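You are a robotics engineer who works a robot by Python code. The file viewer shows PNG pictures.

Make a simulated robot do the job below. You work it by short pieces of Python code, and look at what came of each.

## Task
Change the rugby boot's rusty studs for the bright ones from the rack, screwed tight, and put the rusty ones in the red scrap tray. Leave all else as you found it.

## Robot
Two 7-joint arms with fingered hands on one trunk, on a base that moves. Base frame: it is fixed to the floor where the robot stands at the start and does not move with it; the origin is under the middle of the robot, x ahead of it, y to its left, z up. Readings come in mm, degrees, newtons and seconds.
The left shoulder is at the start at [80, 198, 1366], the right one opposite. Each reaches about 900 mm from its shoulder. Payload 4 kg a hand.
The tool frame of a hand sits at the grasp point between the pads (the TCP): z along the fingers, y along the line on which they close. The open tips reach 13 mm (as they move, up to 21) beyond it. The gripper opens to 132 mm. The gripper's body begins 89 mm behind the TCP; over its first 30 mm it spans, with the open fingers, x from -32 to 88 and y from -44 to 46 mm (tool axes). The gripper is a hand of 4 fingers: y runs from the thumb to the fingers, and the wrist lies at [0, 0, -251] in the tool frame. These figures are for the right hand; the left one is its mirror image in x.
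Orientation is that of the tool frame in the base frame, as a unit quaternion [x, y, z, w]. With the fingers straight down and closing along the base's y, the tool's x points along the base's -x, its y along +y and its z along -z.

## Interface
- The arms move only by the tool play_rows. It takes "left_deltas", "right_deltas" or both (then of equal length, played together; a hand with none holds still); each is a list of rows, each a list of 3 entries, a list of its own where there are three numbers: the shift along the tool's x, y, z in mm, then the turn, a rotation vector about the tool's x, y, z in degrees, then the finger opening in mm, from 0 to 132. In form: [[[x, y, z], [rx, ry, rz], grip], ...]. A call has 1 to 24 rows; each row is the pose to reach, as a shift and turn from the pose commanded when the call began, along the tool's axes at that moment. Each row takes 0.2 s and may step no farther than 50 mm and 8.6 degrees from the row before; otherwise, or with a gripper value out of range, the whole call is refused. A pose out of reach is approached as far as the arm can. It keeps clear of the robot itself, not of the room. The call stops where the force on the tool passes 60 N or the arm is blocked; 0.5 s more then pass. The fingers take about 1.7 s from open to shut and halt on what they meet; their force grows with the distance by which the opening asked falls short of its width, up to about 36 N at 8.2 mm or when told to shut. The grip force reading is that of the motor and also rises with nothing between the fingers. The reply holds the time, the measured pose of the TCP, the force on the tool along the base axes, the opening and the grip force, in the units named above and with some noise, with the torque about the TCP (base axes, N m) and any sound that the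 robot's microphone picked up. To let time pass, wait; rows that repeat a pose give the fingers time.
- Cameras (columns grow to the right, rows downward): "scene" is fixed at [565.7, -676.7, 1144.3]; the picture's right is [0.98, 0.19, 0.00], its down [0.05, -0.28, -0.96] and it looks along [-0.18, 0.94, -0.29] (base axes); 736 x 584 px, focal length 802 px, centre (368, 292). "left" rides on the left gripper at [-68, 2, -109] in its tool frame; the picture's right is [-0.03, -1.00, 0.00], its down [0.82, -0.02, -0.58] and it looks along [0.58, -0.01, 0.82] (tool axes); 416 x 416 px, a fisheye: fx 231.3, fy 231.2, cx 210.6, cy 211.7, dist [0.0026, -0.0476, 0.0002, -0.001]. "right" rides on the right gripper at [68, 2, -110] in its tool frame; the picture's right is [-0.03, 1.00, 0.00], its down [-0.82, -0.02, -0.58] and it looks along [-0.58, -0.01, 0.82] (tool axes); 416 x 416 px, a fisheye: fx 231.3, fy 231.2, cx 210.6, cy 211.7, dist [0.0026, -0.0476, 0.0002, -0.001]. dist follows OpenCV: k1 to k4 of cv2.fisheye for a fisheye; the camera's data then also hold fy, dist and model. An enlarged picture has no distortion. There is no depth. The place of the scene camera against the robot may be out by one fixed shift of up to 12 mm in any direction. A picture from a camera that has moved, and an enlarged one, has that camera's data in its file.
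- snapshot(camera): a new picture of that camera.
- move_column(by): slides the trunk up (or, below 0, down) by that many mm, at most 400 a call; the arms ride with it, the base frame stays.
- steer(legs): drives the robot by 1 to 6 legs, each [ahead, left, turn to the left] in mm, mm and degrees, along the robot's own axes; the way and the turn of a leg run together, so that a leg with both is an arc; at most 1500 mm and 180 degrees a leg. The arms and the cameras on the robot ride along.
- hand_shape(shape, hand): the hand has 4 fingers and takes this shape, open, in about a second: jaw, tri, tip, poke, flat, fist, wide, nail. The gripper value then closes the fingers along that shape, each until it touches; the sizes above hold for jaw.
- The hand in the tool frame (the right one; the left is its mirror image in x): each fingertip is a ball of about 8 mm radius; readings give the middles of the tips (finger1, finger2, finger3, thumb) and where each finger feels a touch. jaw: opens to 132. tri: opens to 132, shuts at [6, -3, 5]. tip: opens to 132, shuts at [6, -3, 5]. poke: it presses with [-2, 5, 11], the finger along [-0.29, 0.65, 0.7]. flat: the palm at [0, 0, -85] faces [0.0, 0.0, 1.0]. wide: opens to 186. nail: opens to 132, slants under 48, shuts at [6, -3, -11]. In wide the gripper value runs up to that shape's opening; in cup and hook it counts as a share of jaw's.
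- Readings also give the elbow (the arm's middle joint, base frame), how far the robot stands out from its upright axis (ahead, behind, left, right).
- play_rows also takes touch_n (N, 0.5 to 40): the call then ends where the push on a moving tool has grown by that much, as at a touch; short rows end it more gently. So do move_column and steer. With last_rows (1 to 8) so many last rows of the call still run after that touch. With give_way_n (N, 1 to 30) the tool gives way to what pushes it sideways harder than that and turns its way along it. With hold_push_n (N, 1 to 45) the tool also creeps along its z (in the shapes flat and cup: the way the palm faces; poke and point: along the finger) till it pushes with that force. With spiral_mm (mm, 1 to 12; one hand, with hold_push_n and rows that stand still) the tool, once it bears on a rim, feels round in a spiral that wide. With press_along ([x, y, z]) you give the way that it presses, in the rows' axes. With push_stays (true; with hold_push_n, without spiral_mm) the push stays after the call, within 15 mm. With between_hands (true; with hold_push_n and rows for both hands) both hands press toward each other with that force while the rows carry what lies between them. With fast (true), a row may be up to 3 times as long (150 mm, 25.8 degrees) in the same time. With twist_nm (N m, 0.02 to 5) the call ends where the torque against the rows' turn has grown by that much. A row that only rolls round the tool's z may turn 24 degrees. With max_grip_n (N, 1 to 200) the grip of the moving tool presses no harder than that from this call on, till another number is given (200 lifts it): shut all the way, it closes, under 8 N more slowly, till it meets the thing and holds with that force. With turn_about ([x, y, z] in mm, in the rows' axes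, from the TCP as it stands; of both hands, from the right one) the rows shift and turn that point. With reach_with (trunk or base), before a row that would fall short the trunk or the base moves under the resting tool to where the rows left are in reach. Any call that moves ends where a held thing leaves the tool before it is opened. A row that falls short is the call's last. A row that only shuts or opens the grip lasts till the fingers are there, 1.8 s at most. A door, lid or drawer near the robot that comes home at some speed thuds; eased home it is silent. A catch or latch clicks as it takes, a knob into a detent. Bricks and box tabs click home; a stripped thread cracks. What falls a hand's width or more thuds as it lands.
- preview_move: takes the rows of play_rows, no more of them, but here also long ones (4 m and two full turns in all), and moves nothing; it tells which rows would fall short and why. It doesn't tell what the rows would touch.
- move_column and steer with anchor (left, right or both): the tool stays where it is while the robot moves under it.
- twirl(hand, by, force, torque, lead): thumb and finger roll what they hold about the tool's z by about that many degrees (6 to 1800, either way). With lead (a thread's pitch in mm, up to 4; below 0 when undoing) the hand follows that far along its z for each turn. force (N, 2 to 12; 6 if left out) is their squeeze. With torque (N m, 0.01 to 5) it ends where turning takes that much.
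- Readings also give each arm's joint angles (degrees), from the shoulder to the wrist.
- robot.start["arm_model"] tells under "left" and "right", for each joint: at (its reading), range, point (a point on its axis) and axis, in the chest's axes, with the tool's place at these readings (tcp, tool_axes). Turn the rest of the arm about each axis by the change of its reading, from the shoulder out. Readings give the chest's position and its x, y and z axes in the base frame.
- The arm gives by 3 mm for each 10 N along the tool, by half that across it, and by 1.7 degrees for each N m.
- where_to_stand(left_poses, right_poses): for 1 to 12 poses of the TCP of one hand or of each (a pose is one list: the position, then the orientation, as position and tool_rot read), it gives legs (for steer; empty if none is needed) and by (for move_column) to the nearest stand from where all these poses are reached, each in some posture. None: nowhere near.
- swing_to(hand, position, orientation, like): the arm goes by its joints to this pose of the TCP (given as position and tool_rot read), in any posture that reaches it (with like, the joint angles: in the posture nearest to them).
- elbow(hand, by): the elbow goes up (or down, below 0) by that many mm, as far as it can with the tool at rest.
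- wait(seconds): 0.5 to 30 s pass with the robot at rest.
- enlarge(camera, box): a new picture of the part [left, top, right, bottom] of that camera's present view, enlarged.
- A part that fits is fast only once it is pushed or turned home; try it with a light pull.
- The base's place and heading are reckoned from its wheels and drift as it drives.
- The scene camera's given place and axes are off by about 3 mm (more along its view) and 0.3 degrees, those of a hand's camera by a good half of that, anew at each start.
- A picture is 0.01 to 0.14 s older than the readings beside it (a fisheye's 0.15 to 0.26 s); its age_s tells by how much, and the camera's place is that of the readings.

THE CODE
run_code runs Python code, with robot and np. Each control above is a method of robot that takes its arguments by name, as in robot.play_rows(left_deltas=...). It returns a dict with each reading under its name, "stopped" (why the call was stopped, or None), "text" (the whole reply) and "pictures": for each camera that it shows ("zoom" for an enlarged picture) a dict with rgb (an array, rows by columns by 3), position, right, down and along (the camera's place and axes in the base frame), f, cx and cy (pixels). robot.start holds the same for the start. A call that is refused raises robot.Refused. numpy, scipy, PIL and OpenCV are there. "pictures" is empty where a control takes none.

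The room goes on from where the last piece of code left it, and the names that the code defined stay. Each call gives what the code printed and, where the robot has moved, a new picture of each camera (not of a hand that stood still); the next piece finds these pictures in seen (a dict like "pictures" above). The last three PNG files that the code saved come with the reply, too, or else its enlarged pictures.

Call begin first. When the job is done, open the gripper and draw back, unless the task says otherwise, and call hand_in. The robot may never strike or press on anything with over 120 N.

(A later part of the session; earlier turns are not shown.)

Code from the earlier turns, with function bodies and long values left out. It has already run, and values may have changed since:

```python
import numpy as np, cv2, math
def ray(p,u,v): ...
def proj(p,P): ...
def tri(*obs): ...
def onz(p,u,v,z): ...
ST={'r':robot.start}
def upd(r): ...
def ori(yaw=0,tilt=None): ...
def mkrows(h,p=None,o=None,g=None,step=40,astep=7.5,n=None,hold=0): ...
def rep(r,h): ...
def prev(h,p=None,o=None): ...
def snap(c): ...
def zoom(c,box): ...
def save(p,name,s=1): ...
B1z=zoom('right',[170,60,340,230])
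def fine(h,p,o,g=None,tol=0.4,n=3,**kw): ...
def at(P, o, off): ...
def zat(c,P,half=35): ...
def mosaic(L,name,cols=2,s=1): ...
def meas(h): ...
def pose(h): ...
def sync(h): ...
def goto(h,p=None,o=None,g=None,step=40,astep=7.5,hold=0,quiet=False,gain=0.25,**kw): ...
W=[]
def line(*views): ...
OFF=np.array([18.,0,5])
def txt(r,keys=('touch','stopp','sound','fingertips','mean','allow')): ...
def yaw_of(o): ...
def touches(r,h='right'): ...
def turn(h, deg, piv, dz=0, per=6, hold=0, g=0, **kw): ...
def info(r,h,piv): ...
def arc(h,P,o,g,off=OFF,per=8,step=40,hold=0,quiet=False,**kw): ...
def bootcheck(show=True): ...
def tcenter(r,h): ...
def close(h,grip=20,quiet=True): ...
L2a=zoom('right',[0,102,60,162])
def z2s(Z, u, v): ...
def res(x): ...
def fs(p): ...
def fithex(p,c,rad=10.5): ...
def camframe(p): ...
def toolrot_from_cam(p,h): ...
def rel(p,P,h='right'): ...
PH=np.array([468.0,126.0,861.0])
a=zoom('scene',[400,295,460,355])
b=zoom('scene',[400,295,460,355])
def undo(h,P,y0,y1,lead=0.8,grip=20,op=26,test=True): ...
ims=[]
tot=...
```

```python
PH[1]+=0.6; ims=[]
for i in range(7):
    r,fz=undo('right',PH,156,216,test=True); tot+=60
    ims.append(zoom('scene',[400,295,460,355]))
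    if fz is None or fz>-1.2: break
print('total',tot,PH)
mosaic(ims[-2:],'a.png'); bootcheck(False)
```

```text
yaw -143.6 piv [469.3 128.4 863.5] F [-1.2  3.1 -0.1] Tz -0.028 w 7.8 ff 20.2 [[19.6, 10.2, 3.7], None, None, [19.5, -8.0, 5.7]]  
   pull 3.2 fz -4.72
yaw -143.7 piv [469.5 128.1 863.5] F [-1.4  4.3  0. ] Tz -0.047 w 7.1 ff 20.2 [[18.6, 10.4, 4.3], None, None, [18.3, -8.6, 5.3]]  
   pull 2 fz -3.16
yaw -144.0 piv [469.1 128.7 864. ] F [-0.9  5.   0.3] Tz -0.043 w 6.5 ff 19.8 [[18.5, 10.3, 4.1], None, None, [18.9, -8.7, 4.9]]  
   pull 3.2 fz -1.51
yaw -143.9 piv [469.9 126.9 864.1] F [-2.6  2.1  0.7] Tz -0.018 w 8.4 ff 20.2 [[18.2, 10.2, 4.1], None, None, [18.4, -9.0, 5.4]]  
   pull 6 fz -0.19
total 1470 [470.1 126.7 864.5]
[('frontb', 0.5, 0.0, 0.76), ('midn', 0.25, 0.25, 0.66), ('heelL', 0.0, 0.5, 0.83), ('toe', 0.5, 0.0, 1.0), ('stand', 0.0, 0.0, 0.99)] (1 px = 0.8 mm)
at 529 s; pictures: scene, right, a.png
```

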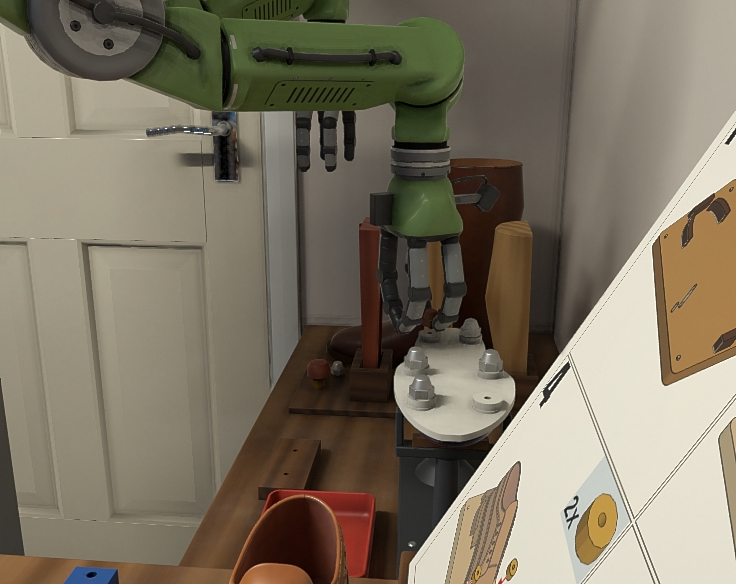

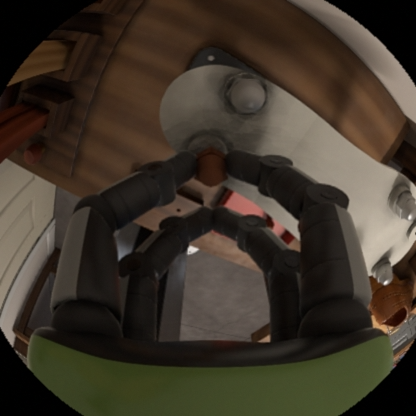

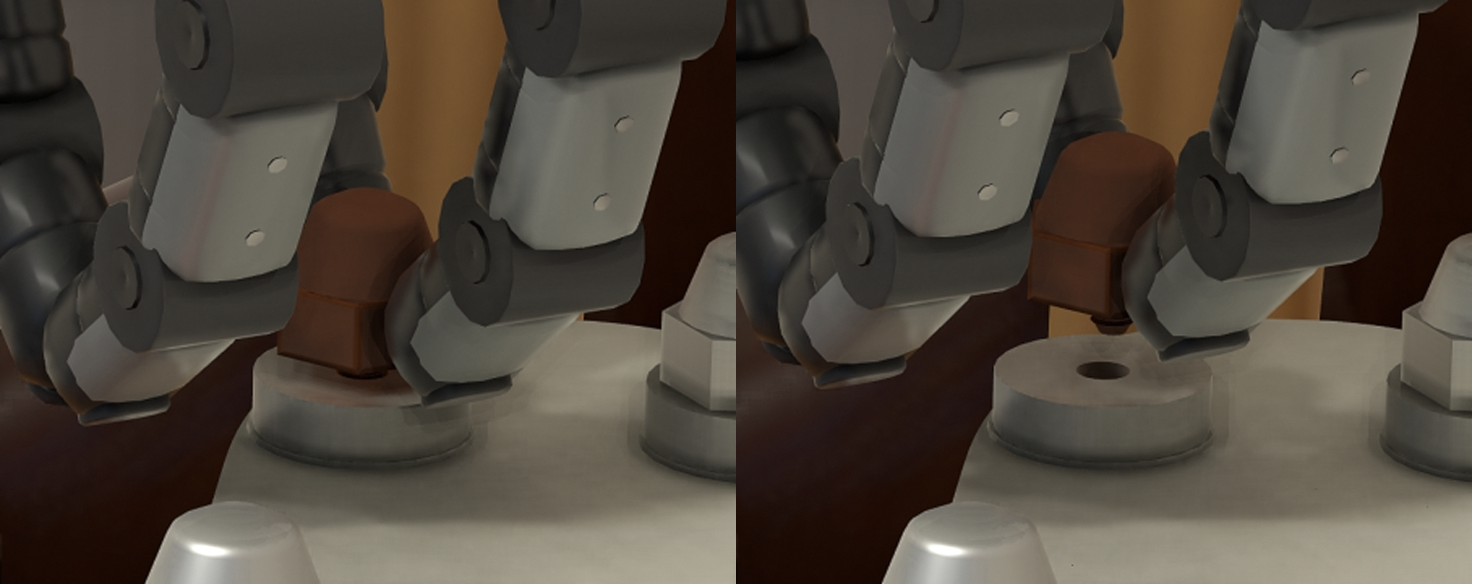

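```python
r=arc('right',PH+[0,0,90],None,0,step=15)
Hh5=zat('right',[469,127,857],30); save(Hh5,'a.png',1.5)
r=arc('right',[380,-20,950],ori(84),0,step=25)
r=arc('right',[380,-20,730],ori(84),0,step=25,touch_n=5)
T5=snap('right'); save(T5,'b.png',2)
```

```text
yaw -144.0 piv [470.1 126.9 953.2] F [ 0.  -0.5 -1. ] Tz 0.027 w 8.3 ff 19.5 [[19.3, 9.5, 4.9], None, None, [18.0, -8.2, 3.8]]  
yaw 84.2 piv [379.3 -20.8 949.3] F [-0.1  0.1 -0.2] Tz -0.018 w 7.8 ff 20.1 [[19.2, 10.6, 3.8], None, None, [17.1, -7.6, 4.2]]  
yaw 84.2 piv [380.3 -20.2 729. ] F [ 0.2 -0.5  0. ] Tz 0.026 w 7.8 ff 19.7 [[19.0, 10.1, 4.6], None, None, [18.5, -7.3, 3.3]]
at 545 s; pictures: scene, right, a.png, b.png
```

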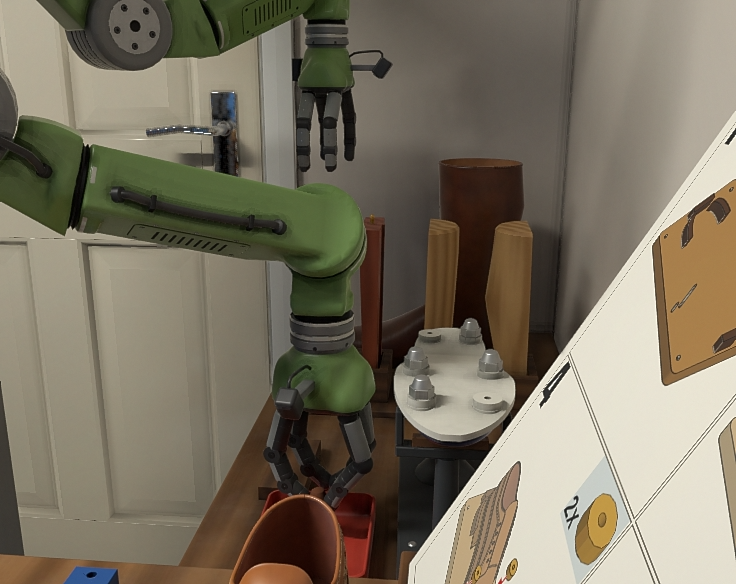

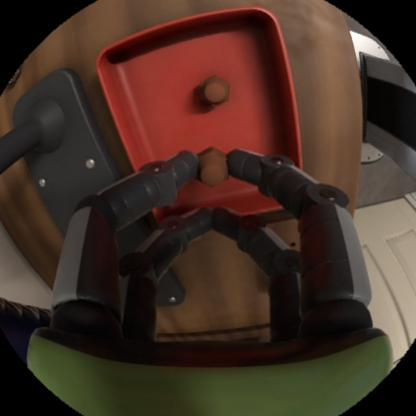

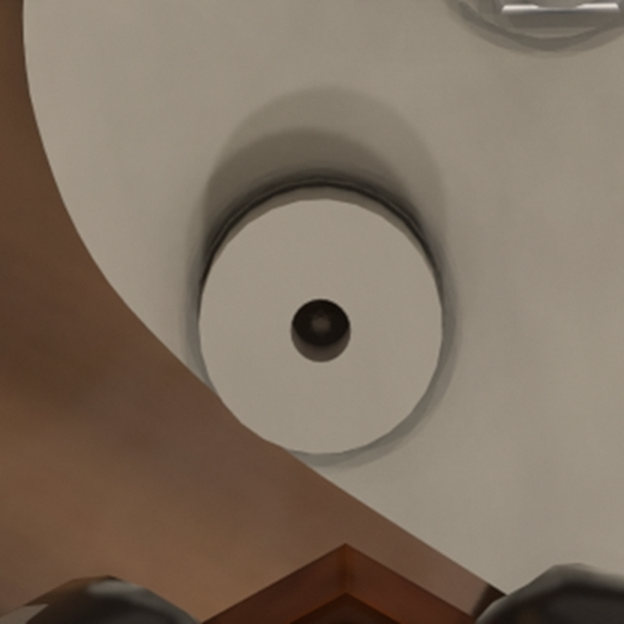

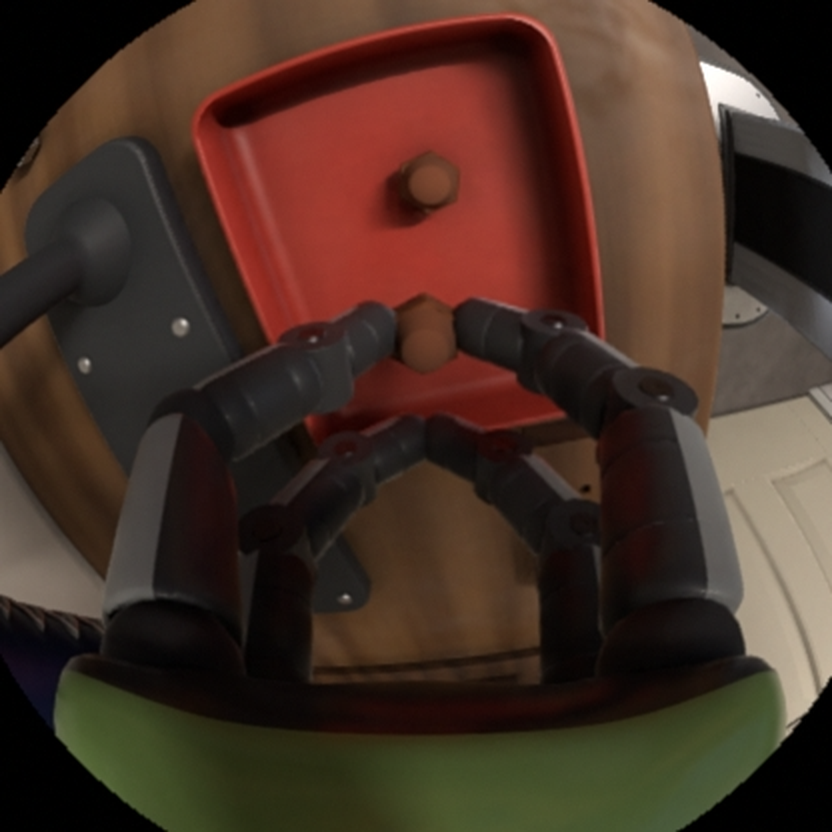

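```python
for uv in ((300,300),(272,190),(99,60),(158,222),(290,208)): print(onz(T5,*uv,705))
r=arc('right',[379,-24,702],ori(93),0,step=3,touch_n=2.5)
if not r['stopped']: r=arc('right',[379,-24,688],None,0,step=1,touch_n=2)
p0,o0=pose('right'); P=p0+o0.apply(OFF)
r=arc('right',P+[0,0,0.7],None,24,hold=4)
r=arc('right',P+[0,0,50],None,24,step=8)
T6=snap('right'); save(T6,'a.png',2)
r=arc('right',[379,-40,800],ori(30),60,step=25)
T7=snap('right'); save(T7,'b.png',2)
```

```text
[300.5 166.6 705. ]
[342.8  14.1 705. ]
[441.2 -93.9 705. ]
[429.9  31.7 705. ]
[328.3  31.4 705. ]
yaw 92.9 piv [378.1 -24.9 701.8] F [ 0.2  0.4 -0.1] Tz -0.034 w 7.8 ff 19.9 [[19.5, 9.3, 5.0], None, None, [18.4, -7.6, 4.5]]  
yaw 92.8 piv [379.6 -23.8 694.4] F [-0.1 -0.4 -0.3] Tz 0.032 w 7.9 ff 20.1 [[19.7, 9.3, 5.2], None, None, [18.2, -8.0, 3.9]] stopped in row 10 (right hand): the force on the tool changed by as much as was asked; the commanded pose now lies on the row's line, as far along as the tool got 
yaw 92.8 piv [379.2 -22.9 694.5] F [ 0.2 -0.1  0. ] Tz -0.004 w 23.9 ff 0.0 None  
yaw 92.8 piv [379.2 -23.8 744.8] F [-1.   0.3  0.7] Tz 0.028 w 23.9 ff 0.0 None  
yaw 29.9 piv [378.1 -39.9 799.8] F [ 0.5  0.9 -0.4] Tz 0.010 w 59.2 ff 0.0 None
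at 556 s; pictures: scene, right, a.png, b.png
```

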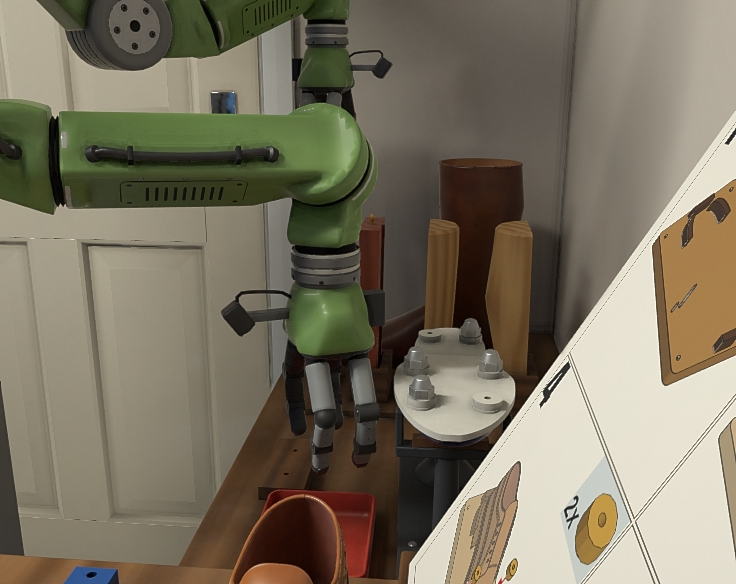

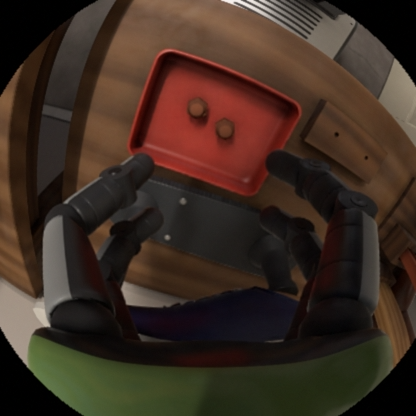

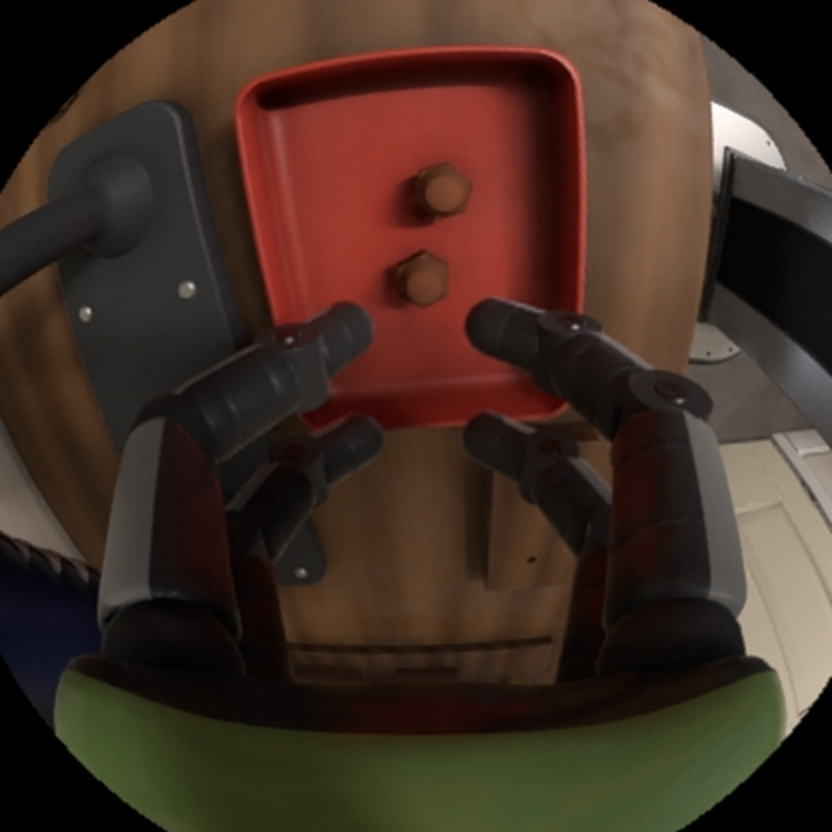

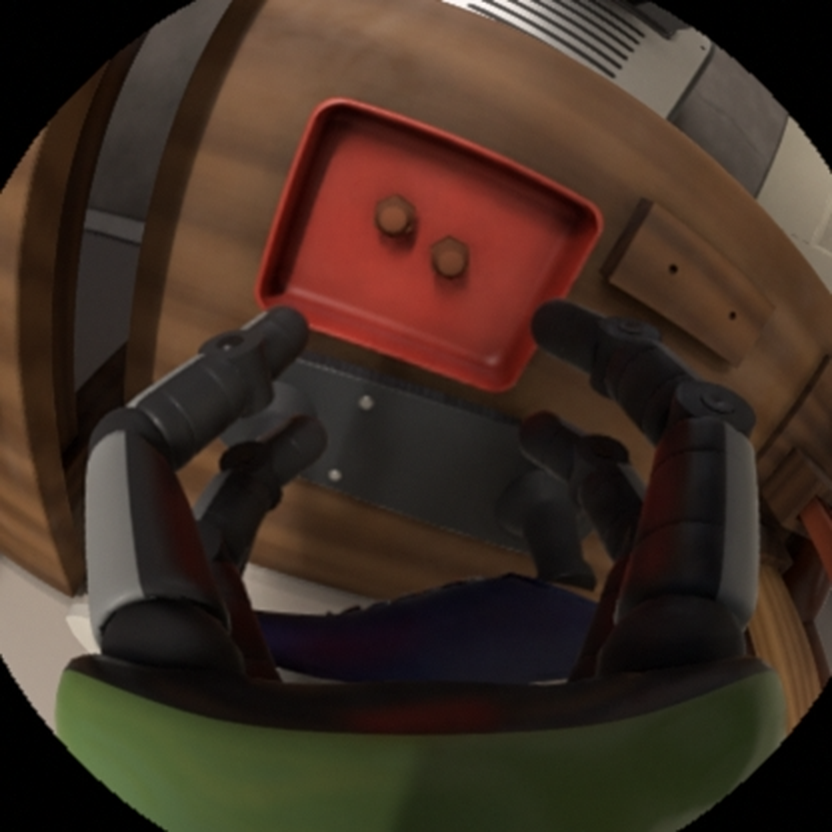

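```python
r=arc('right',[379,-60,940],ori(0),100,step=25)
U=[]
for P,y in (([500,-190,930],0),([600,-190,930],0),([600,-110,930],0),([590,-130,930],90)):
    r=arc('right',P,ori(y),110,step=25,touch_n=6)
    U.append((snap('right'),zat('right',[540,-135,790],75)))
mosaic([u[1] for u in U],'a.png',s=1.5); mosaic([u[0] for u in U],'b.png',s=1.5)
```

```text
yaw 0.2 piv [379.9 -59.9 940. ] F [ 1.1  0.1 -0.8] Tz 0.042 w 100.4 ff 0.0 None  
yaw 0.2 piv [ 500.8 -190.   929.5] F [ 0.2 -0.6  0.2] Tz -0.001 w 109.7 ff 0.1 None  
yaw 0.0 piv [ 602.5 -190.2  929.9] F [0.6 0.2 0. ] Tz 0.014 w 109.7 ff 0.0 None  
yaw 0.0 piv [ 599.3 -109.4  929.9] F [-0.3 -0.1 -0.8] Tz 0.008 w 109.7 ff 0.1 None  
yaw 90.2 piv [ 589.9 -129.3  928.9] F [0.5 0.  0. ] Tz 0.001 w 109.7 ff 0.1 None
at 577 s; pictures: scene, right, a.png, b.png
```

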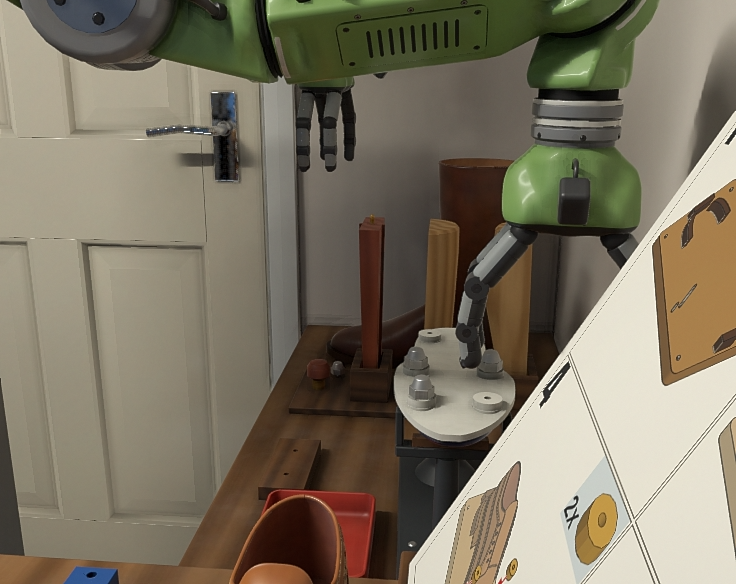

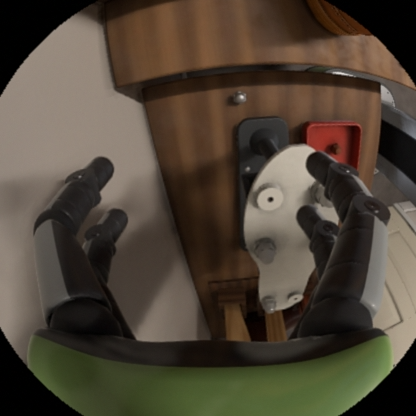

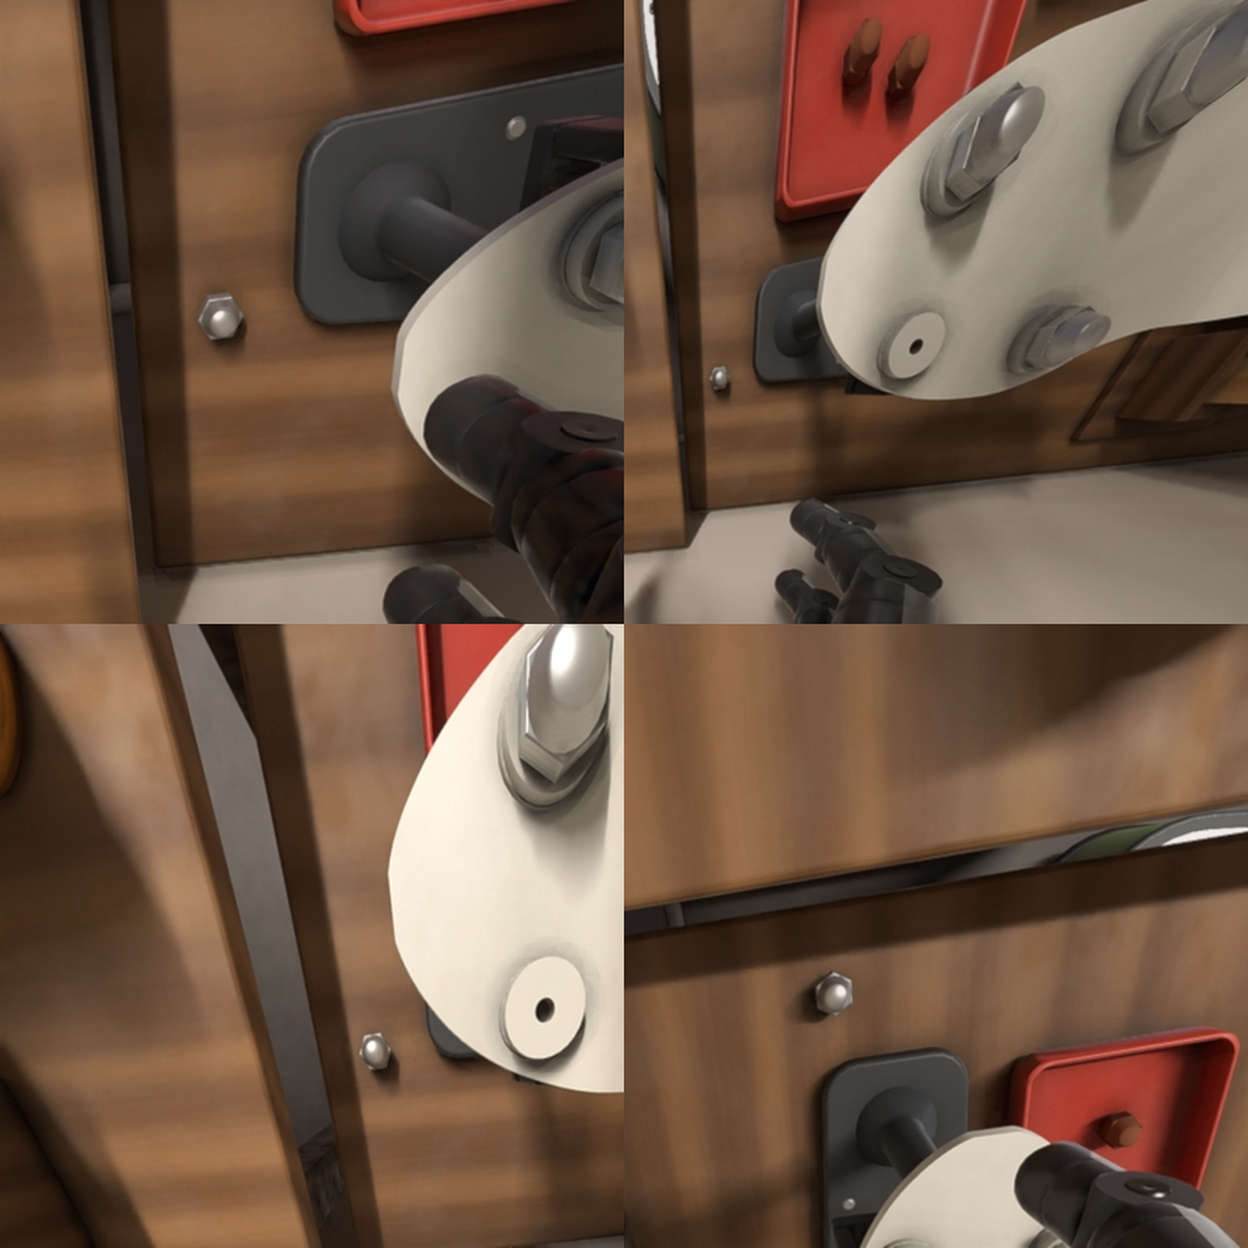

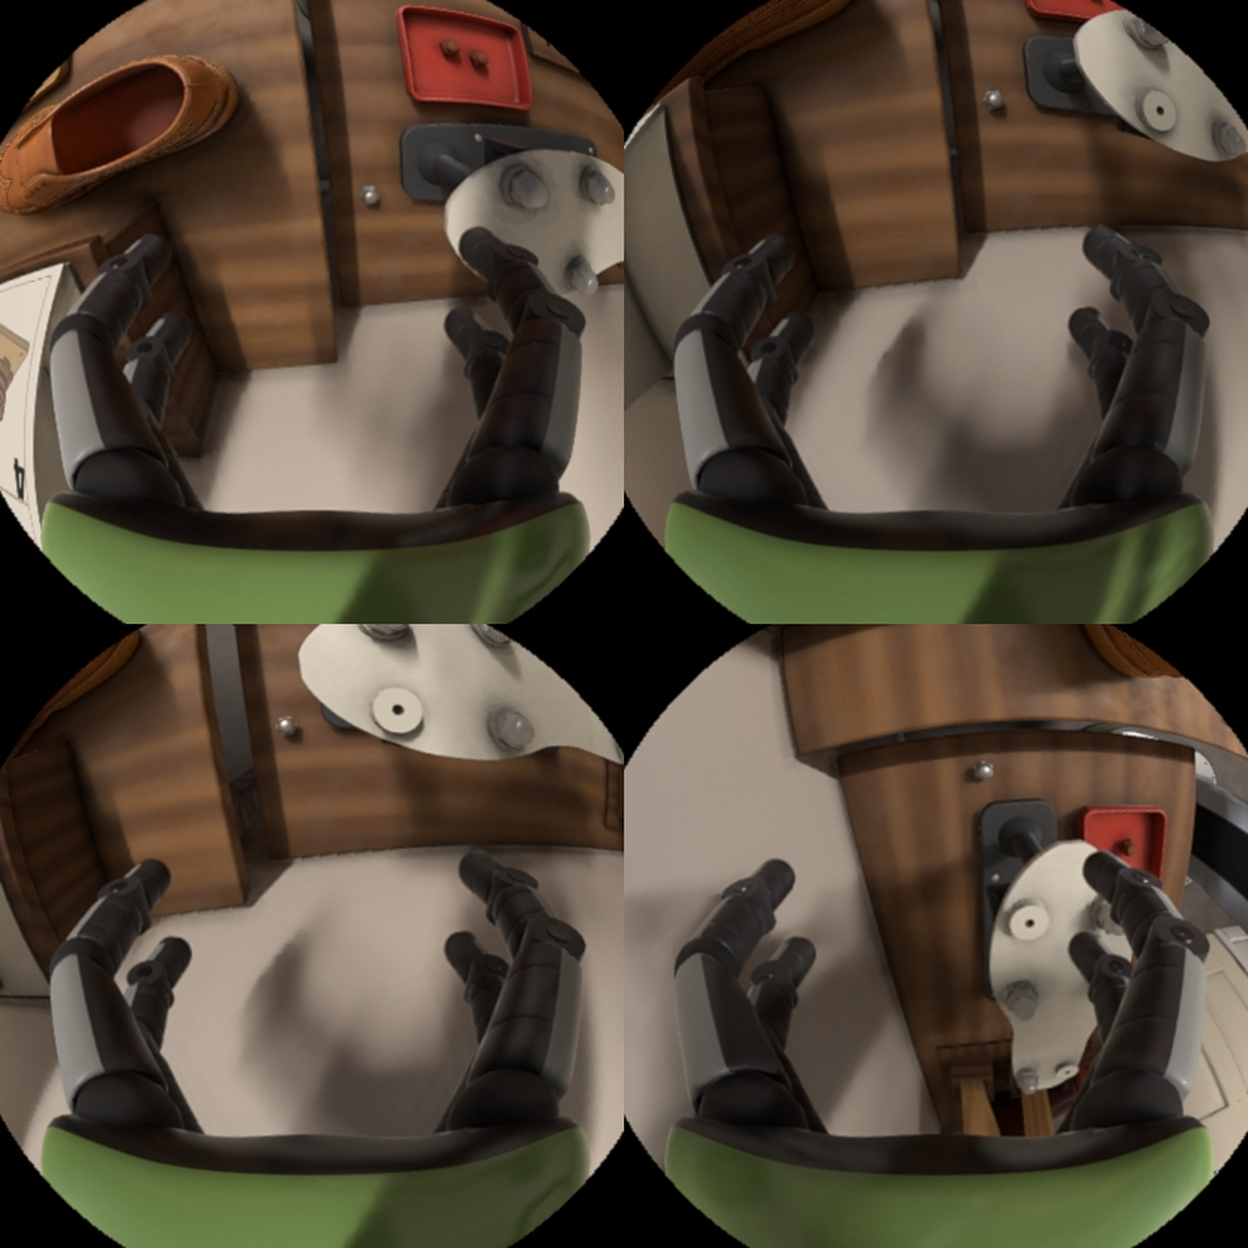

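```python
k=1/1.5
U0,U1,U2,U3=[u[1] for u in U]
print(line((U0,(77*k,0),(141*k,416)),(U2,(149*k,0),(313*k,416)),(U3,(0,283*k),(416,184*k)),(W[1][2],(0,181),(416,121))))
print('side corner',tri((U[0][0],336*k,363*k),(U[1][0],(960-624)*k,278*k),(U[2][0],246*k,(905-624)*k),(U[3][0],(797-624)*k,(756-624)*k),(U1,(686-624)*k,546*k)))
print('main corner',tri((U0,156*k,567*k),(U1,(691-624)*k,511*k),(U[3][0],(838-624)*k,(757-624)*k)))
for z in (860,864):
    print(z,np.array([onz(U2,u*k,(v-624)*k,z)[:2] for u,v in ((480,660),(430,750),(400,820),(388,875),(396,945),(420,995),(470,1045),(530,1078),(600,1092))]).tolist().__repr__()[:0], [onz(U2,u*k,(v-624)*k,z)[:2].round(0).tolist() for u,v in ((480,660),(430,750),(400,820),(388,875),(396,945),(420,995),(470,1045),(530,1078),(600,1092))])
    print(z,[onz(U1,(u-624)*k,v*k,z)[:2].round(0).tolist() for u,v in ((880,170),(840,228),(824,262),(821,315),(832,350),(865,382),(920,398),(1000,390))])
print('cradle R',tri((U1,(845-624)*k,393*k),(U2,513*k,(1080-624)*k)))
print('cradle L',tri((U0,537*k,122*k),(B1z,338/2,403/2),(W[3][2],741-416,584-416)))
print('L2',tri((U0,221*k,317*k),(U1,(720-624)*k,378*k),(U2,375*k,(1051-624)*k),(U3,(834-624)*k,(993-624)*k),(L2a,385*k,368*k)))
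cc=np.array([(587,630),(601,600),(634,599),(655,628),(639,659),(605,662)])-416
fithex(W[3][0],cc)
P=np.array([onz(W[3][0],*q,691.7) for q in cc]); print(P.mean(0))
```

```text
[(400, array([-201.5,  769. ]), array([9.6])), (550, array([-186.9,  776.5]), array([8.8]))]
side corner (array([ 698.6, -172.9,  776.1]), array([1.4, 0.3, 1.1, 1.9, 0.8]))
main corner (array([ 694.9, -160.3,  677.8]), array([1.2, 1. , 1.3]))
860  [[472.0, -91.0], [485.0, -103.0], [496.0, -112.0], [506.0, -116.0], [521.0, -114.0], [533.0, -107.0], [546.0, -90.0], [556.0, -69.0], [561.0, -43.0]]
860 [[483.0, -101.0], [498.0, -112.0], [508.0, -116.0], [525.0, -112.0], [539.0, -103.0], [553.0, -80.0], [561.0, -46.0], [558.0, -3.0]]
864  [[473.0, -92.0], [486.0, -103.0], [497.0, -112.0], [507.0, -115.0], [522.0, -114.0], [533.0, -107.0], [546.0, -91.0], [556.0, -69.0], [561.0, -44.0]]
864 [[485.0, -103.0], [499.0, -114.0], [509.0, -118.0], [526.0, -114.0], [539.0, -104.0], [553.0, -82.0], [561.0, -49.0], [558.0, -7.0]]
cradle R (array([558.3, -66.8, 818.3]), array([0.2, 0.2]))
cradle L (array([464.1, -73.5, 812.5]), array([0.2, 0.5, 0.5]))
L2 (array([ 545.1, -136.4,  695.2]), array([0.9, 1.7, 1. , 2.2, 0.9]))
hex centre [ 544.5 -136.9  685.4] corner angle 32.6 radii [10.1 10.7 10.  10.6 10.7 10.8]
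[ 542.6 -137.1  691.7]
at 577 s; pictures: none, as the robot has not moved
```

```python
print('instr base',[onz(U[0][0],u*k,v*k,777).round(0) for u,v in ((160,203),(220,372))],'shoe',[onz(U[0][0],u*k,v*k,790).round(0) for u,v in ((240,100),(225,125),(150,175))])
def handcloud(op=26,s=1):
    S=[]
    def seg(a,b,r,n=6):
        for t in np.linspace(0,1,n): S.append(list(np.array(a)*(1-t)+np.array(b)*t)+[r])
    h=op/2
    for x in (18,-18):
        for sy in (1,-1):
            seg([x,sy*(h+8),5],[x,sy*(h+22),-12],8.5,4)
            seg([x,sy*(h+22),-12],[x,sy*(47+0.35*(h-15)),-42],9.5,5)
            seg([x,sy*(47+0.35*(h-15)),-42],[x,sy*30,-82],10.5,6)
    for x in np.linspace(-23,23,4):
        for y in np.linspace(-34,34,5):
            for z in (-97,-110,-122): S.append([x,y,z,12.5])
    seg([0,0,-135],[0,0,-180],32,5); seg([0,0,-215],[0,0,-260],46,3)
    for z in (-104,-115,-127): seg([-36,0,z],[-46,0,z],11,2)
    seg([35,2,-120],[70,2,-120],6); seg([72,2,-115],[80,2,-126],15,2); seg([35,2,-138],[72,2,-142],4)
    S=np.array(S,float); S[:,0]*=s; return S
from matplotlib.path import Path
sole=np.array([(462,-20),(465,-60),(472,-91),(485,-103),(497,-113),(508,-117),(524,-114),(537,-105),(547,-91),(556,-70),(562,-45),(560,0),(530,140),(450,140)],float)
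def poly_d(P,poly):
    a=poly; b=np.roll(poly,-1,0); ab=b-a
    t=np.clip(((P[:,None,:]-a)*ab).sum(-1)/(ab*ab).sum(-1),0,1)
    d=np.linalg.norm(P[:,None,:]-(a+t[...,None]*ab),axis=-1).min(1)
    return np.where(Path(poly).contains_points(P),-d,d)
def prism(P,poly,z0,z1):
    d=poly_d(P[:,:2],np.array(poly,float)); dz=np.maximum(z0-P[:,2],P[:,2]-z1)
    return np.where((d<0)&(dz<0),np.maximum(d,dz),np.hypot(np.maximum(d,0),np.maximum(dz,0)))
OB2={'side':([(200,-220),(700,-173),(700,-600),(200,-600)],740,777),'sole':(sole,830,866),
     'cradle':([(462,-76),(560,-69),(558,-30),(460,-36)],795,852),'plate':([(470,-104),(552,-97),(530,190),(445,180)],680,690),
     'wall':([(698,-300),(800,-300),(800,600),(640,600)],0,2000),'post':([(498,-85),(522,-85),(522,-58),(498,-58)],680,800)}
def clear(P,o,off,OB,op=26,s=1):
    S=handcloud(op,s); W_=o.apply(S[:,:3])+at(P,o,off)
    return {k:round(float((prism(W_,*v)-S[:,3]).min()),1) for k,v in OB.items()}
PL2=np.array([544.5,-136.6,690.5])
for px in (18,-18):
    for yaw in (33,63,93,123,153,-27,3):
        best=[]
        for tx in range(-10,11,2):
            for ty in range(-10,11,2):
                o=ori(yaw,[tx,ty,0]); c=clear(PL2,o,[px,0,5],OB2); c.pop('plate')
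                best.append((min(c.values())-0.4*math.hypot(tx,ty),tx,ty,c))
        best.sort(key=lambda b:-b[0]); print(px,yaw,best[0][1:],'| upright',min(clear(PL2,ori(yaw),[px,0,5],OB2).values()))
```

```text
instr base [array([ 519., -321.,  777.]), array([ 709., -301.,  777.])] shoe [array([ 443., -242.,  790.]), array([ 461., -255.,  790.]), array([ 491., -320.,  790.])]
Traceback (most recent call last):
  File "code53", line 20, in <module>
    from matplotlib.path import Path
ModuleNotFoundError: No module named 'matplotlib'
at 577 s; pictures: none, as the robot has not moved
```

```python
sole=np.array([(462,-20),(465,-60),(472,-91),(485,-103),(497,-113),(508,-117),(524,-114),(537,-105),(547,-91),(556,-70),(562,-45),(560,0),(530,140),(450,140)],float)
def poly_d(P,poly):
    a=poly; b=np.roll(poly,-1,0); ab=b-a
    t=np.clip(((P[:,None,:]-a)*ab).sum(-1)/(ab*ab).sum(-1),0,1)
    d=np.linalg.norm(P[:,None,:]-(a+t[...,None]*ab),axis=-1).min(1)
    y=P[:,1:2]; cr=((a[:,1]>y)!=(b[:,1]>y))&(P[:,0:1]<a[:,0]+(y-a[:,1])*ab[:,0]/np.where(ab[:,1]==0,1e-9,ab[:,1]))
    return np.where(cr.sum(1)%2==1,-d,d)
def prism(P,poly,z0,z1):
    d=poly_d(P[:,:2],np.array(poly,float)); dz=np.maximum(z0-P[:,2],P[:,2]-z1)
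    return np.where((d<0)&(dz<0),np.maximum(d,dz),np.hypot(np.maximum(d,0),np.maximum(dz,0)))
OB2={'side':([(200,-220),(700,-173),(700,-600),(200,-600)],740,777),'sole':(sole,830,866),
     'cradle':([(462,-76),(560,-69),(558,-30),(460,-36)],795,852),'plate':([(470,-104),(552,-97),(530,190),(445,180)],680,690),
     'wall':([(698,-300),(800,-300),(800,600),(620,600)],0,2000),'post':([(498,-85),(522,-85),(522,-58),(498,-58)],680,800)}
def clear(P,o,off,OB,op=26,s=1):
    S=handcloud(op,s); W_=o.apply(S[:,:3])+at(P,o,off)
    return {k:round(float((prism(W_,*v)-S[:,3]).min()),1) for k,v in OB.items()}
PL2=np.array([544.5,-136.6,690.5])
for px in (18,-18):
    for yaw in (33,63,93,123,153,-27,3):
        best=[]
        for tx in range(-10,11,2):
            for ty in range(-10,11,2):
                o=ori(yaw,[tx,ty,0]); c=clear(PL2,o,[px,0,5],OB2)
                best.append((min(c.values())-0.4*math.hypot(tx,ty),tx,ty,c))
        best.sort(key=lambda b:-b[0]); print(px,yaw,best[0][1:],'| upright',min(clear(PL2,ori(yaw),[px,0,5],OB2).values()))
```

```text
18 33 (0, 0, {'side': -0.4, 'sole': -0.6, 'cradle': 4.2, 'plate': 2.2, 'wall': 71.3, 'post': 2.3}) | upright -0.6
18 63 (10, 8, {'side': -0.9, 'sole': 1.4, 'cradle': 20.8, 'plate': -0.5, 'wall': 50.6, 'post': -1.3}) | upright -12.0
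18 93 (2, 6, {'side': 15.8, 'sole': -4.9, 'cradle': -4.0, 'plate': -3.8, 'wall': 65.4, 'post': 3.6}) | upright -17.1
18 123 (8, -6, {'side': 7.1, 'sole': -6.2, 'cradle': 13.8, 'plate': -2.4, 'wall': 93.3, 'post': 2.4}) | upright -19.7
18 153 (6, 0, {'side': -1.6, 'sole': -4.4, 'cradle': 14.4, 'plate': -3.8, 'wall': 73.4, 'post': -0.7}) | upright -16.9
18 -27 (-10, 0, {'side': -9.1, 'sole': -7.3, 'cradle': -4.6, 'plate': 6.0, 'wall': 71.5, 'post': -8.6}) | upright -15.3
18 3 (-6, 2, {'side': -2.6, 'sole': 0.7, 'cradle': 7.0, 'plate': 3.0, 'wall': 58.1, 'post': 8.1}) | upright -6.6
-18 33 (-2, 0, {'side': -12.6, 'sole': -5.1, 'cradle': 17.2, 'plate': 7.5, 'wall': 102.7, 'post': 0.7}) | upright -14.5
-18 63 (-8, 4, {'side': -8.3, 'sole': -6.3, 'cradle': 14.4, 'plate': 15.5, 'wall': 80.7, 'post': 3.8}) | upright -13.2
-18 93 (-2, 4, {'side': 4.1, 'sole': 3.7, 'cradle': 23.4, 'plate': 29.7, 'wall': 74.2, 'post': 23.8}) | upright -0.7
-18 123 (-10, 2, {'side': -4.2, 'sole': -3.5, 'cradle': 8.6, 'plate': 20.3, 'wall': 68.2, 'post': 3.5}) | upright -11.6
-18 153 (-10, 0, {'side': -9.1, 'sole': -7.3, 'cradle': 0.6, 'plate': 6.0, 'wall': 39.7, 'post': 8.4}) | upright -15.3
-18 -27 (6, 0, {'side': -1.6, 'sole': -4.4, 'cradle': 13.5, 'plate': -3.8, 'wall': 104.3, 'post': -0.7}) | upright -16.9
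-18 3 (2, 0, {'side': -5.4, 'sole': -3.6, 'cradle': 22.7, 'plate': 5.6, 'wall': 100.2, 'post': -1.6}) | upright -8.4
at 577 s; pictures: none, as the robot has not moved
```

```python
out=[]
for px in (18,-18):
    for yaw in range(-27,200,10):
        for tx in range(-24,25,4):
            for ty in range(-40,41,4):
                o=ori(yaw,[tx,ty,0]); c=clear(PL2,o,[px,0,5],OB2,op=24)
                S=handcloud(24); low=((o.apply(S[:,:3])+at(PL2,o,[px,0,5]))[:,2]-S[:,3]).min()
                out.append((min(c.values()),px,yaw,tx,ty,round(low-680,1),c))
for lim in (4,6,9,13,20,50):
    L=[b for b in out if math.hypot(b[3],b[4])<=lim and b[5]>-2.5]; L.sort(key=lambda b:-b[0])
    print(lim); [print('  ',b) for b in L[:3]]
for tx,ty in ((0,0),(-2,0),(-3,3),(-3,6),(-4,8)):
    o=ori(94,[tx,ty,0]); S=handcloud(24); W_=o.apply(S[:,:3])+at(PL2,o,[-18,0,5])
    for kk in ('side','sole'):
        d=prism(W_,*OB2[kk])-S[:,3]; i=np.argsort(d); np_=(S[:,0]>-30)
        print(tx,ty,kk,d[i[0]].round(1),S[i[0]],'w/o plate',d[np_].min().round(1))
```

```text
4
   (2.2, -18, 93, 0, 4, np.float64(0.5), {'side': 2.2, 'sole': 5.4, 'cradle': 27.9, 'plate': 29.7, 'wall': 75.0, 'post': 26.1})
   (-0.6, 18, 33, 0, 0, np.float64(2.0), {'side': -0.1, 'sole': -0.6, 'cradle': 4.2, 'plate': 2.6, 'wall': 71.3, 'post': 2.6})
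   (-0.7, -18, 93, 0, 0, np.float64(2.0), {'side': 2.6, 'sole': -0.7, 'cradle': 27.3, 'plate': 29.7, 'wall': 82.4, 'post': 20.6})
6
   (2.2, -18, 93, 0, 4, np.float64(0.5), {'side': 2.2, 'sole': 5.4, 'cradle': 27.9, 'plate': 29.7, 'wall': 75.0, 'post': 26.1})
   (1.9, -18, 93, -4, 4, np.float64(0.5), {'side': 5.8, 'sole': 1.9, 'cradle': 18.9, 'plate': 29.7, 'wall': 73.4, 'post': 21.8})
   (0.1, -18, 103, -4, 4, np.float64(0.3), {'side': 1.6, 'sole': 0.1, 'cradle': 19.2, 'plate': 28.6, 'wall': 70.3, 'post': 18.1})
9
   (2.2, -18, 93, -4, 8, np.float64(-0.9), {'side': 5.5, 'sole': 2.2, 'cradle': 19.5, 'plate': 29.7, 'wall': 55.0, 'post': 28.5})
   (2.2, -18, 93, 0, 4, np.float64(0.5), {'side': 2.2, 'sole': 5.4, 'cradle': 27.9, 'plate': 29.7, 'wall': 75.0, 'post': 26.1})
   (1.9, -18, 93, -4, 4, np.float64(0.5), {'side': 5.8, 'sole': 1.9, 'cradle': 18.9, 'plate': 29.7, 'wall': 73.4, 'post': 21.8})
13
   (3.2, -18, 93, -4, 12, np.float64(-2.2), {'side': 3.2, 'sole': 5.8, 'cradle': 21.2, 'plate': 29.8, 'wall': 36.9, 'post': 29.8})
   (2.2, -18, 93, -4, 8, np.float64(-0.9), {'side': 5.5, 'sole': 2.2, 'cradle': 19.5, 'plate': 29.7, 'wall': 55.0, 'post': 28.5})
   (2.2, -18, 93, 0, 4, np.float64(0.5), {'side': 2.2, 'sole': 5.4, 'cradle': 27.9, 'plate': 29.7, 'wall': 75.0, 'post': 26.1})
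20
   (3.2, -18, 93, -4, 12, np.float64(-2.2), {'side': 3.2, 'sole': 5.8, 'cradle': 21.2, 'plate': 29.8, 'wall': 36.9, 'post': 29.8})
   (2.2, -18, 93, -4, 8, np.float64(-0.9), {'side': 5.5, 'sole': 2.2, 'cradle': 19.5, 'plate': 29.7, 'wall': 55.0, 'post': 28.5})
   (2.2, -18, 93, 0, 4, np.float64(0.5), {'side': 2.2, 'sole': 5.4, 'cradle': 27.9, 'plate': 29.7, 'wall': 75.0, 'post': 26.1})
50
   (3.2, -18, 93, -4, 12, np.float64(-2.2), {'side': 3.2, 'sole': 5.8, 'cradle': 21.2, 'plate': 29.8, 'wall': 36.9, 'post': 29.8})
   (2.2, -18, 93, -4, 8, np.float64(-0.9), {'side': 5.5, 'sole': 2.2, 'cradle': 19.5, 'plate': 29.7, 'wall': 55.0, 'post': 28.5})
   (2.2, -18, 93, 0, 4, np.float64(0.5), {'side': 2.2, 'sole': 5.4, 'cradle': 27.9, 'plate': 29.7, 'wall': 75.0, 'post': 26.1})
0 0 side 3.3 [ 18.  -42.8 -50.   10.5] w/o plate 3.3
0 0 sole -1.0 [ -46.    0. -127.   11.] w/o plate 8.7
-2 0 side 4.9 [ 18.  -46.  -42.   10.5] w/o plate 4.9
-2 0 sole -1.6 [ -46.    0. -127.   11.] w/o plate 5.5
-3 3 side 5.8 [ 18.  -46.  -42.   10.5] w/o plate 5.8
-3 3 sole 1.4 [ -46.    0. -127.   11.] w/o plate 3.7
-3 6 side 5.5 [ 18.  -42.8 -50.   10.5] w/o plate 5.5
-3 6 sole 3.8 [ -23.    34.  -122.    12.5] w/o plate 3.8
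-4 8 side 6.3 [ 18.  -42.8 -50.   10.5] w/o plate 6.3
-4 8 sole 2.6 [ -23.    34.  -122.    12.5] w/o plate 2.6
at 577 s; pictures: none, as the robot has not moved
```

```python
OFB=np.array([-18.,0,5])
OB2['sole']=(sole,845,866)
toe2=np.array([(466,-20),(469,-60),(476,-88),(488,-99),(499,-108),(508,-111),(523,-109),(534,-101),(543,-88),(552,-70),(557,-45),(555,0),(530,140),(450,140)],float)
OB2['upper']=(toe2,820,845)
OB2['studs']=([(474,-86),(549,-80),(549,0),(466,0)],860,890)
for z in (900,860,820,790,760,740,725,715,705,697,690.5):
    best=[]
    for dx in ((0,10,20,30,40) if z>720 else (0,)):
      for dy in ((-8,-4,0,4,8) if z>720 else (0,)):
        for tx in (-4,-2,-1,0,2):
            for ty in (0,2,4,6,8,12,16):
                o=ori(94,[tx,ty,0]); P=np.array([PL2[0]+dx,PL2[1]+dy,z]); c=clear(P,o,OFB,OB2,op=28)
                best.append((min(min(c.values()),12)-0.15*math.hypot(tx,ty)-0.03*dx-0.05*abs(dy),dx,dy,tx,ty,{a:b for a,b in c.items() if b<20}))
    best.sort(key=lambda b:-b[0]); print(z,best[0][1:])
```

```text
900 (0, 0, 0, 0, {})
860 (0, 0, 0, 0, {'sole': 14.4})
820 (0, 0, 0, 0, {'sole': 12.9, 'upper': 18.6})
790 (0, 0, 0, 0, {'side': 10.8, 'sole': 11.7, 'upper': 18.9, 'studs': 18.5})
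760 (10, 8, 2, 12, {'side': 10.3, 'sole': 10.7, 'upper': 13.8})
740 (30, 8, -2, 6, {'side': 10.0, 'sole': 9.9, 'upper': 14.9})
725 (30, 8, -4, 8, {'side': 10.5, 'sole': 10.9, 'upper': 14.8})
715 (0, 0, -1, 6, {'side': 3.5, 'sole': 4.9, 'upper': 8.7, 'studs': 19.8})
705 (0, 0, -4, 12, {'side': 5.3, 'sole': 6.4, 'upper': 8.0})
697 (0, 0, -4, 12, {'side': 5.8, 'sole': 11.4, 'upper': 8.4})
690.5 (0, 0, -2, 4, {'side': 4.8, 'sole': 15.4, 'upper': 5.3})
at 577 s; pictures: none, as the robot has not moved
```

```python
def wp(dx,dy,z,tx,ty,g=28,step=5,yaw=94,tn=2.5,**kw):
    P=np.array([PL2[0]+dx,PL2[1]+dy,z]); o=ori(yaw,[tx,ty,0])
    print('model',min(clear(P,o,OFB,OB2,op=g).items(),key=lambda a:a[1]),end=' ')
    return arc('right',P,o,g,off=OFB,step=step,per=2,touch_n=tn,**kw)
r=arc('right',[560,-136,930],ori(94),28,off=OFB,hold=4)
r=wp(10,0,860,0,0,step=10)
r=wp(15,4,800,0,3,step=6)
print(r['right_joint angles'],r['right_elbow'])
La=zat('right',PL2,25); save(La,'a.png',1.5)
```

```text
yaw 93.7 piv [ 560.2 -135.7  931. ] F [-0.2 -0.1  0.1] Tz 0.015 w 30.7 ff 0.1 None  
model ('sole', 16.3) yaw 93.7 piv [ 553.7 -135.3  859.4] F [ 0.5 -0.3  0.1] Tz 0.029 w 28.7 ff 0.0 None  
model ('sole', 9.4) yaw 94.1 piv [ 559.8 -132.5  799. ] F [ 1.1 -0.9  0.1] Tz -0.032 w 28.7 ff 0.1 None  
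[-5.5, 28.0, 8.4, 39.2, 152.0, 93.5, -26.7] [285.5, -178.1, 1166.3]
at 585 s; pictures: scene, right, a.png
```

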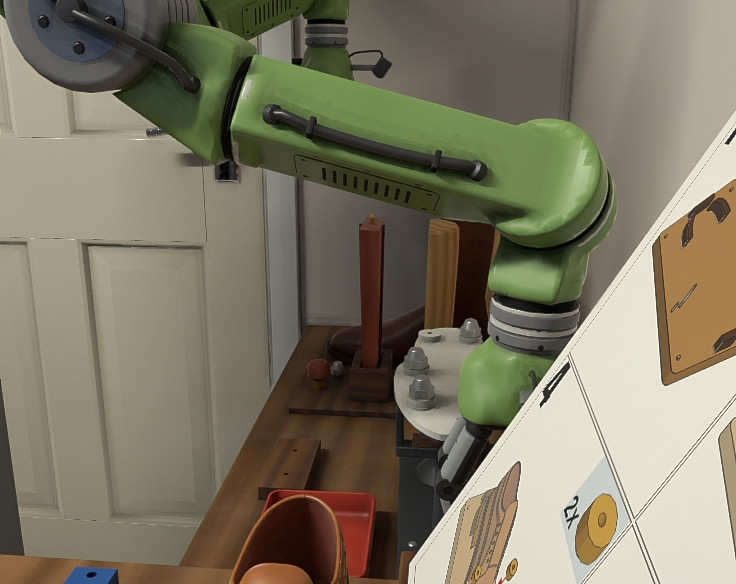

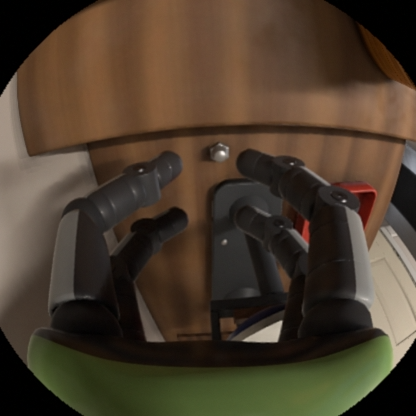

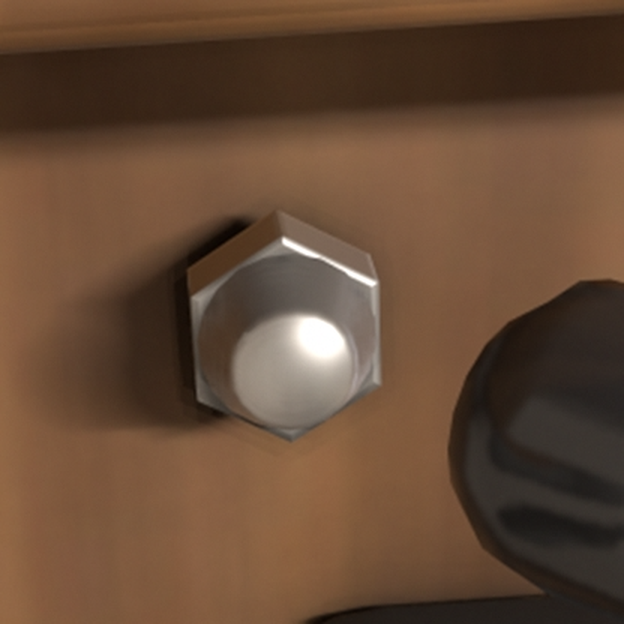

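```python
cc=np.array([(190,297),(283,239),(378,283),(381,385),(290,442),(197,401)])/1.5
fithex(La,cc); print(onz(La,*cc.mean(0),691.7))
o=ori(94,[-2,2,0]); prev('right',at(PL2,o,OFB),o); print(ST['r']['trunk travel left (down, up)'],ST['r']['left_position'])
```

```text
hex centre [ 547.6 -136.4  693.2] corner angle 36.3 radii [10.6 10.3 10.5 10.6 10.4 10.6]
[ 547.5 -136.   691.7]
right hand would fall short: row 2, 3 (row 2: the arm is stretched; short by 17.0 mm and 0.0 degrees; the last pose is in reach with the trunk moved by -150.0 mm; with reach_with the robot looks for a place from which the rows are in reach)
right fingertips at the last pose, as now bent (base frame): [[525.0, -175.0, 692.0], [522.0, -139.0, 691.0], [566.0, -136.0, 689.0], [569.0, -172.0, 691.0]]
[-839.0, 1.0] [282.0, 439.2, 1001.7]
at 585 s; pictures: scene
```

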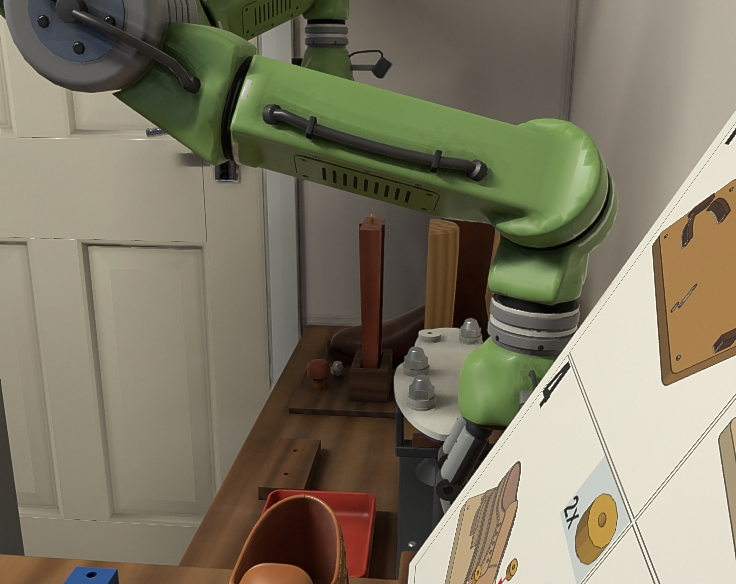

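```python
PL2[:2]=[546.3,-136.3]
r=wp(15,2,925,0,3,step=20,tn=6)
r=upd(robot.move_column(by=-120,touch_n=8)); print(r['stopped']); sync('left'); sync('right'); rep(r,'left'); rep(r,'right')
r=wp(15,4,800,0,3,step=3)
print(r['right_joint angles'],r['right_elbow'])
o=ori(94,[-2,2,0]); prev('right',at(PL2,o,OFB),o)
```

```text
model ('studs', 57.2) yaw 94.3 piv [ 561.  -132.8  924.2] F [ 0.3 -0.4  0.3] Tz 0.005 w 28.7 ff 0.0 None  
None
left t 598.2 stop None p [280.6, 440.1, 881.5] q [0.0, 1.0, 0.0, -0.001] F [0.7, 0.5, 0.4] T [0.03, 0.01, 0.0] w 99.8 ff 0.1
right t 598.2 stop None p [562.6, -151.3, 809.4] q [0.733, -0.68, -0.016, 0.019] F [0.1, 0.5, 0.4] T [-0.02, -0.01, 0.05] w 28.7 ff 0.1
model ('sole', 9.4) yaw 93.8 piv [ 561.1 -132.5  799.8] F [-0.1  0.3 -1.2] Tz -0.021 w 28.7 ff 0.0 None  
[-5.3, 16.2, 27.3, 53.9, 136.9, 124.6, -42.1] [267.6, -180.7, 1054.8]
every row is in reach
right fingertips at the last pose, as now bent (base frame): [[526.0, -174.0, 693.0], [524.0, -138.0, 692.0], [568.0, -135.0, 690.0], [570.0, -171.0, 691.0]]
at 599 s; pictures: scene, left
```

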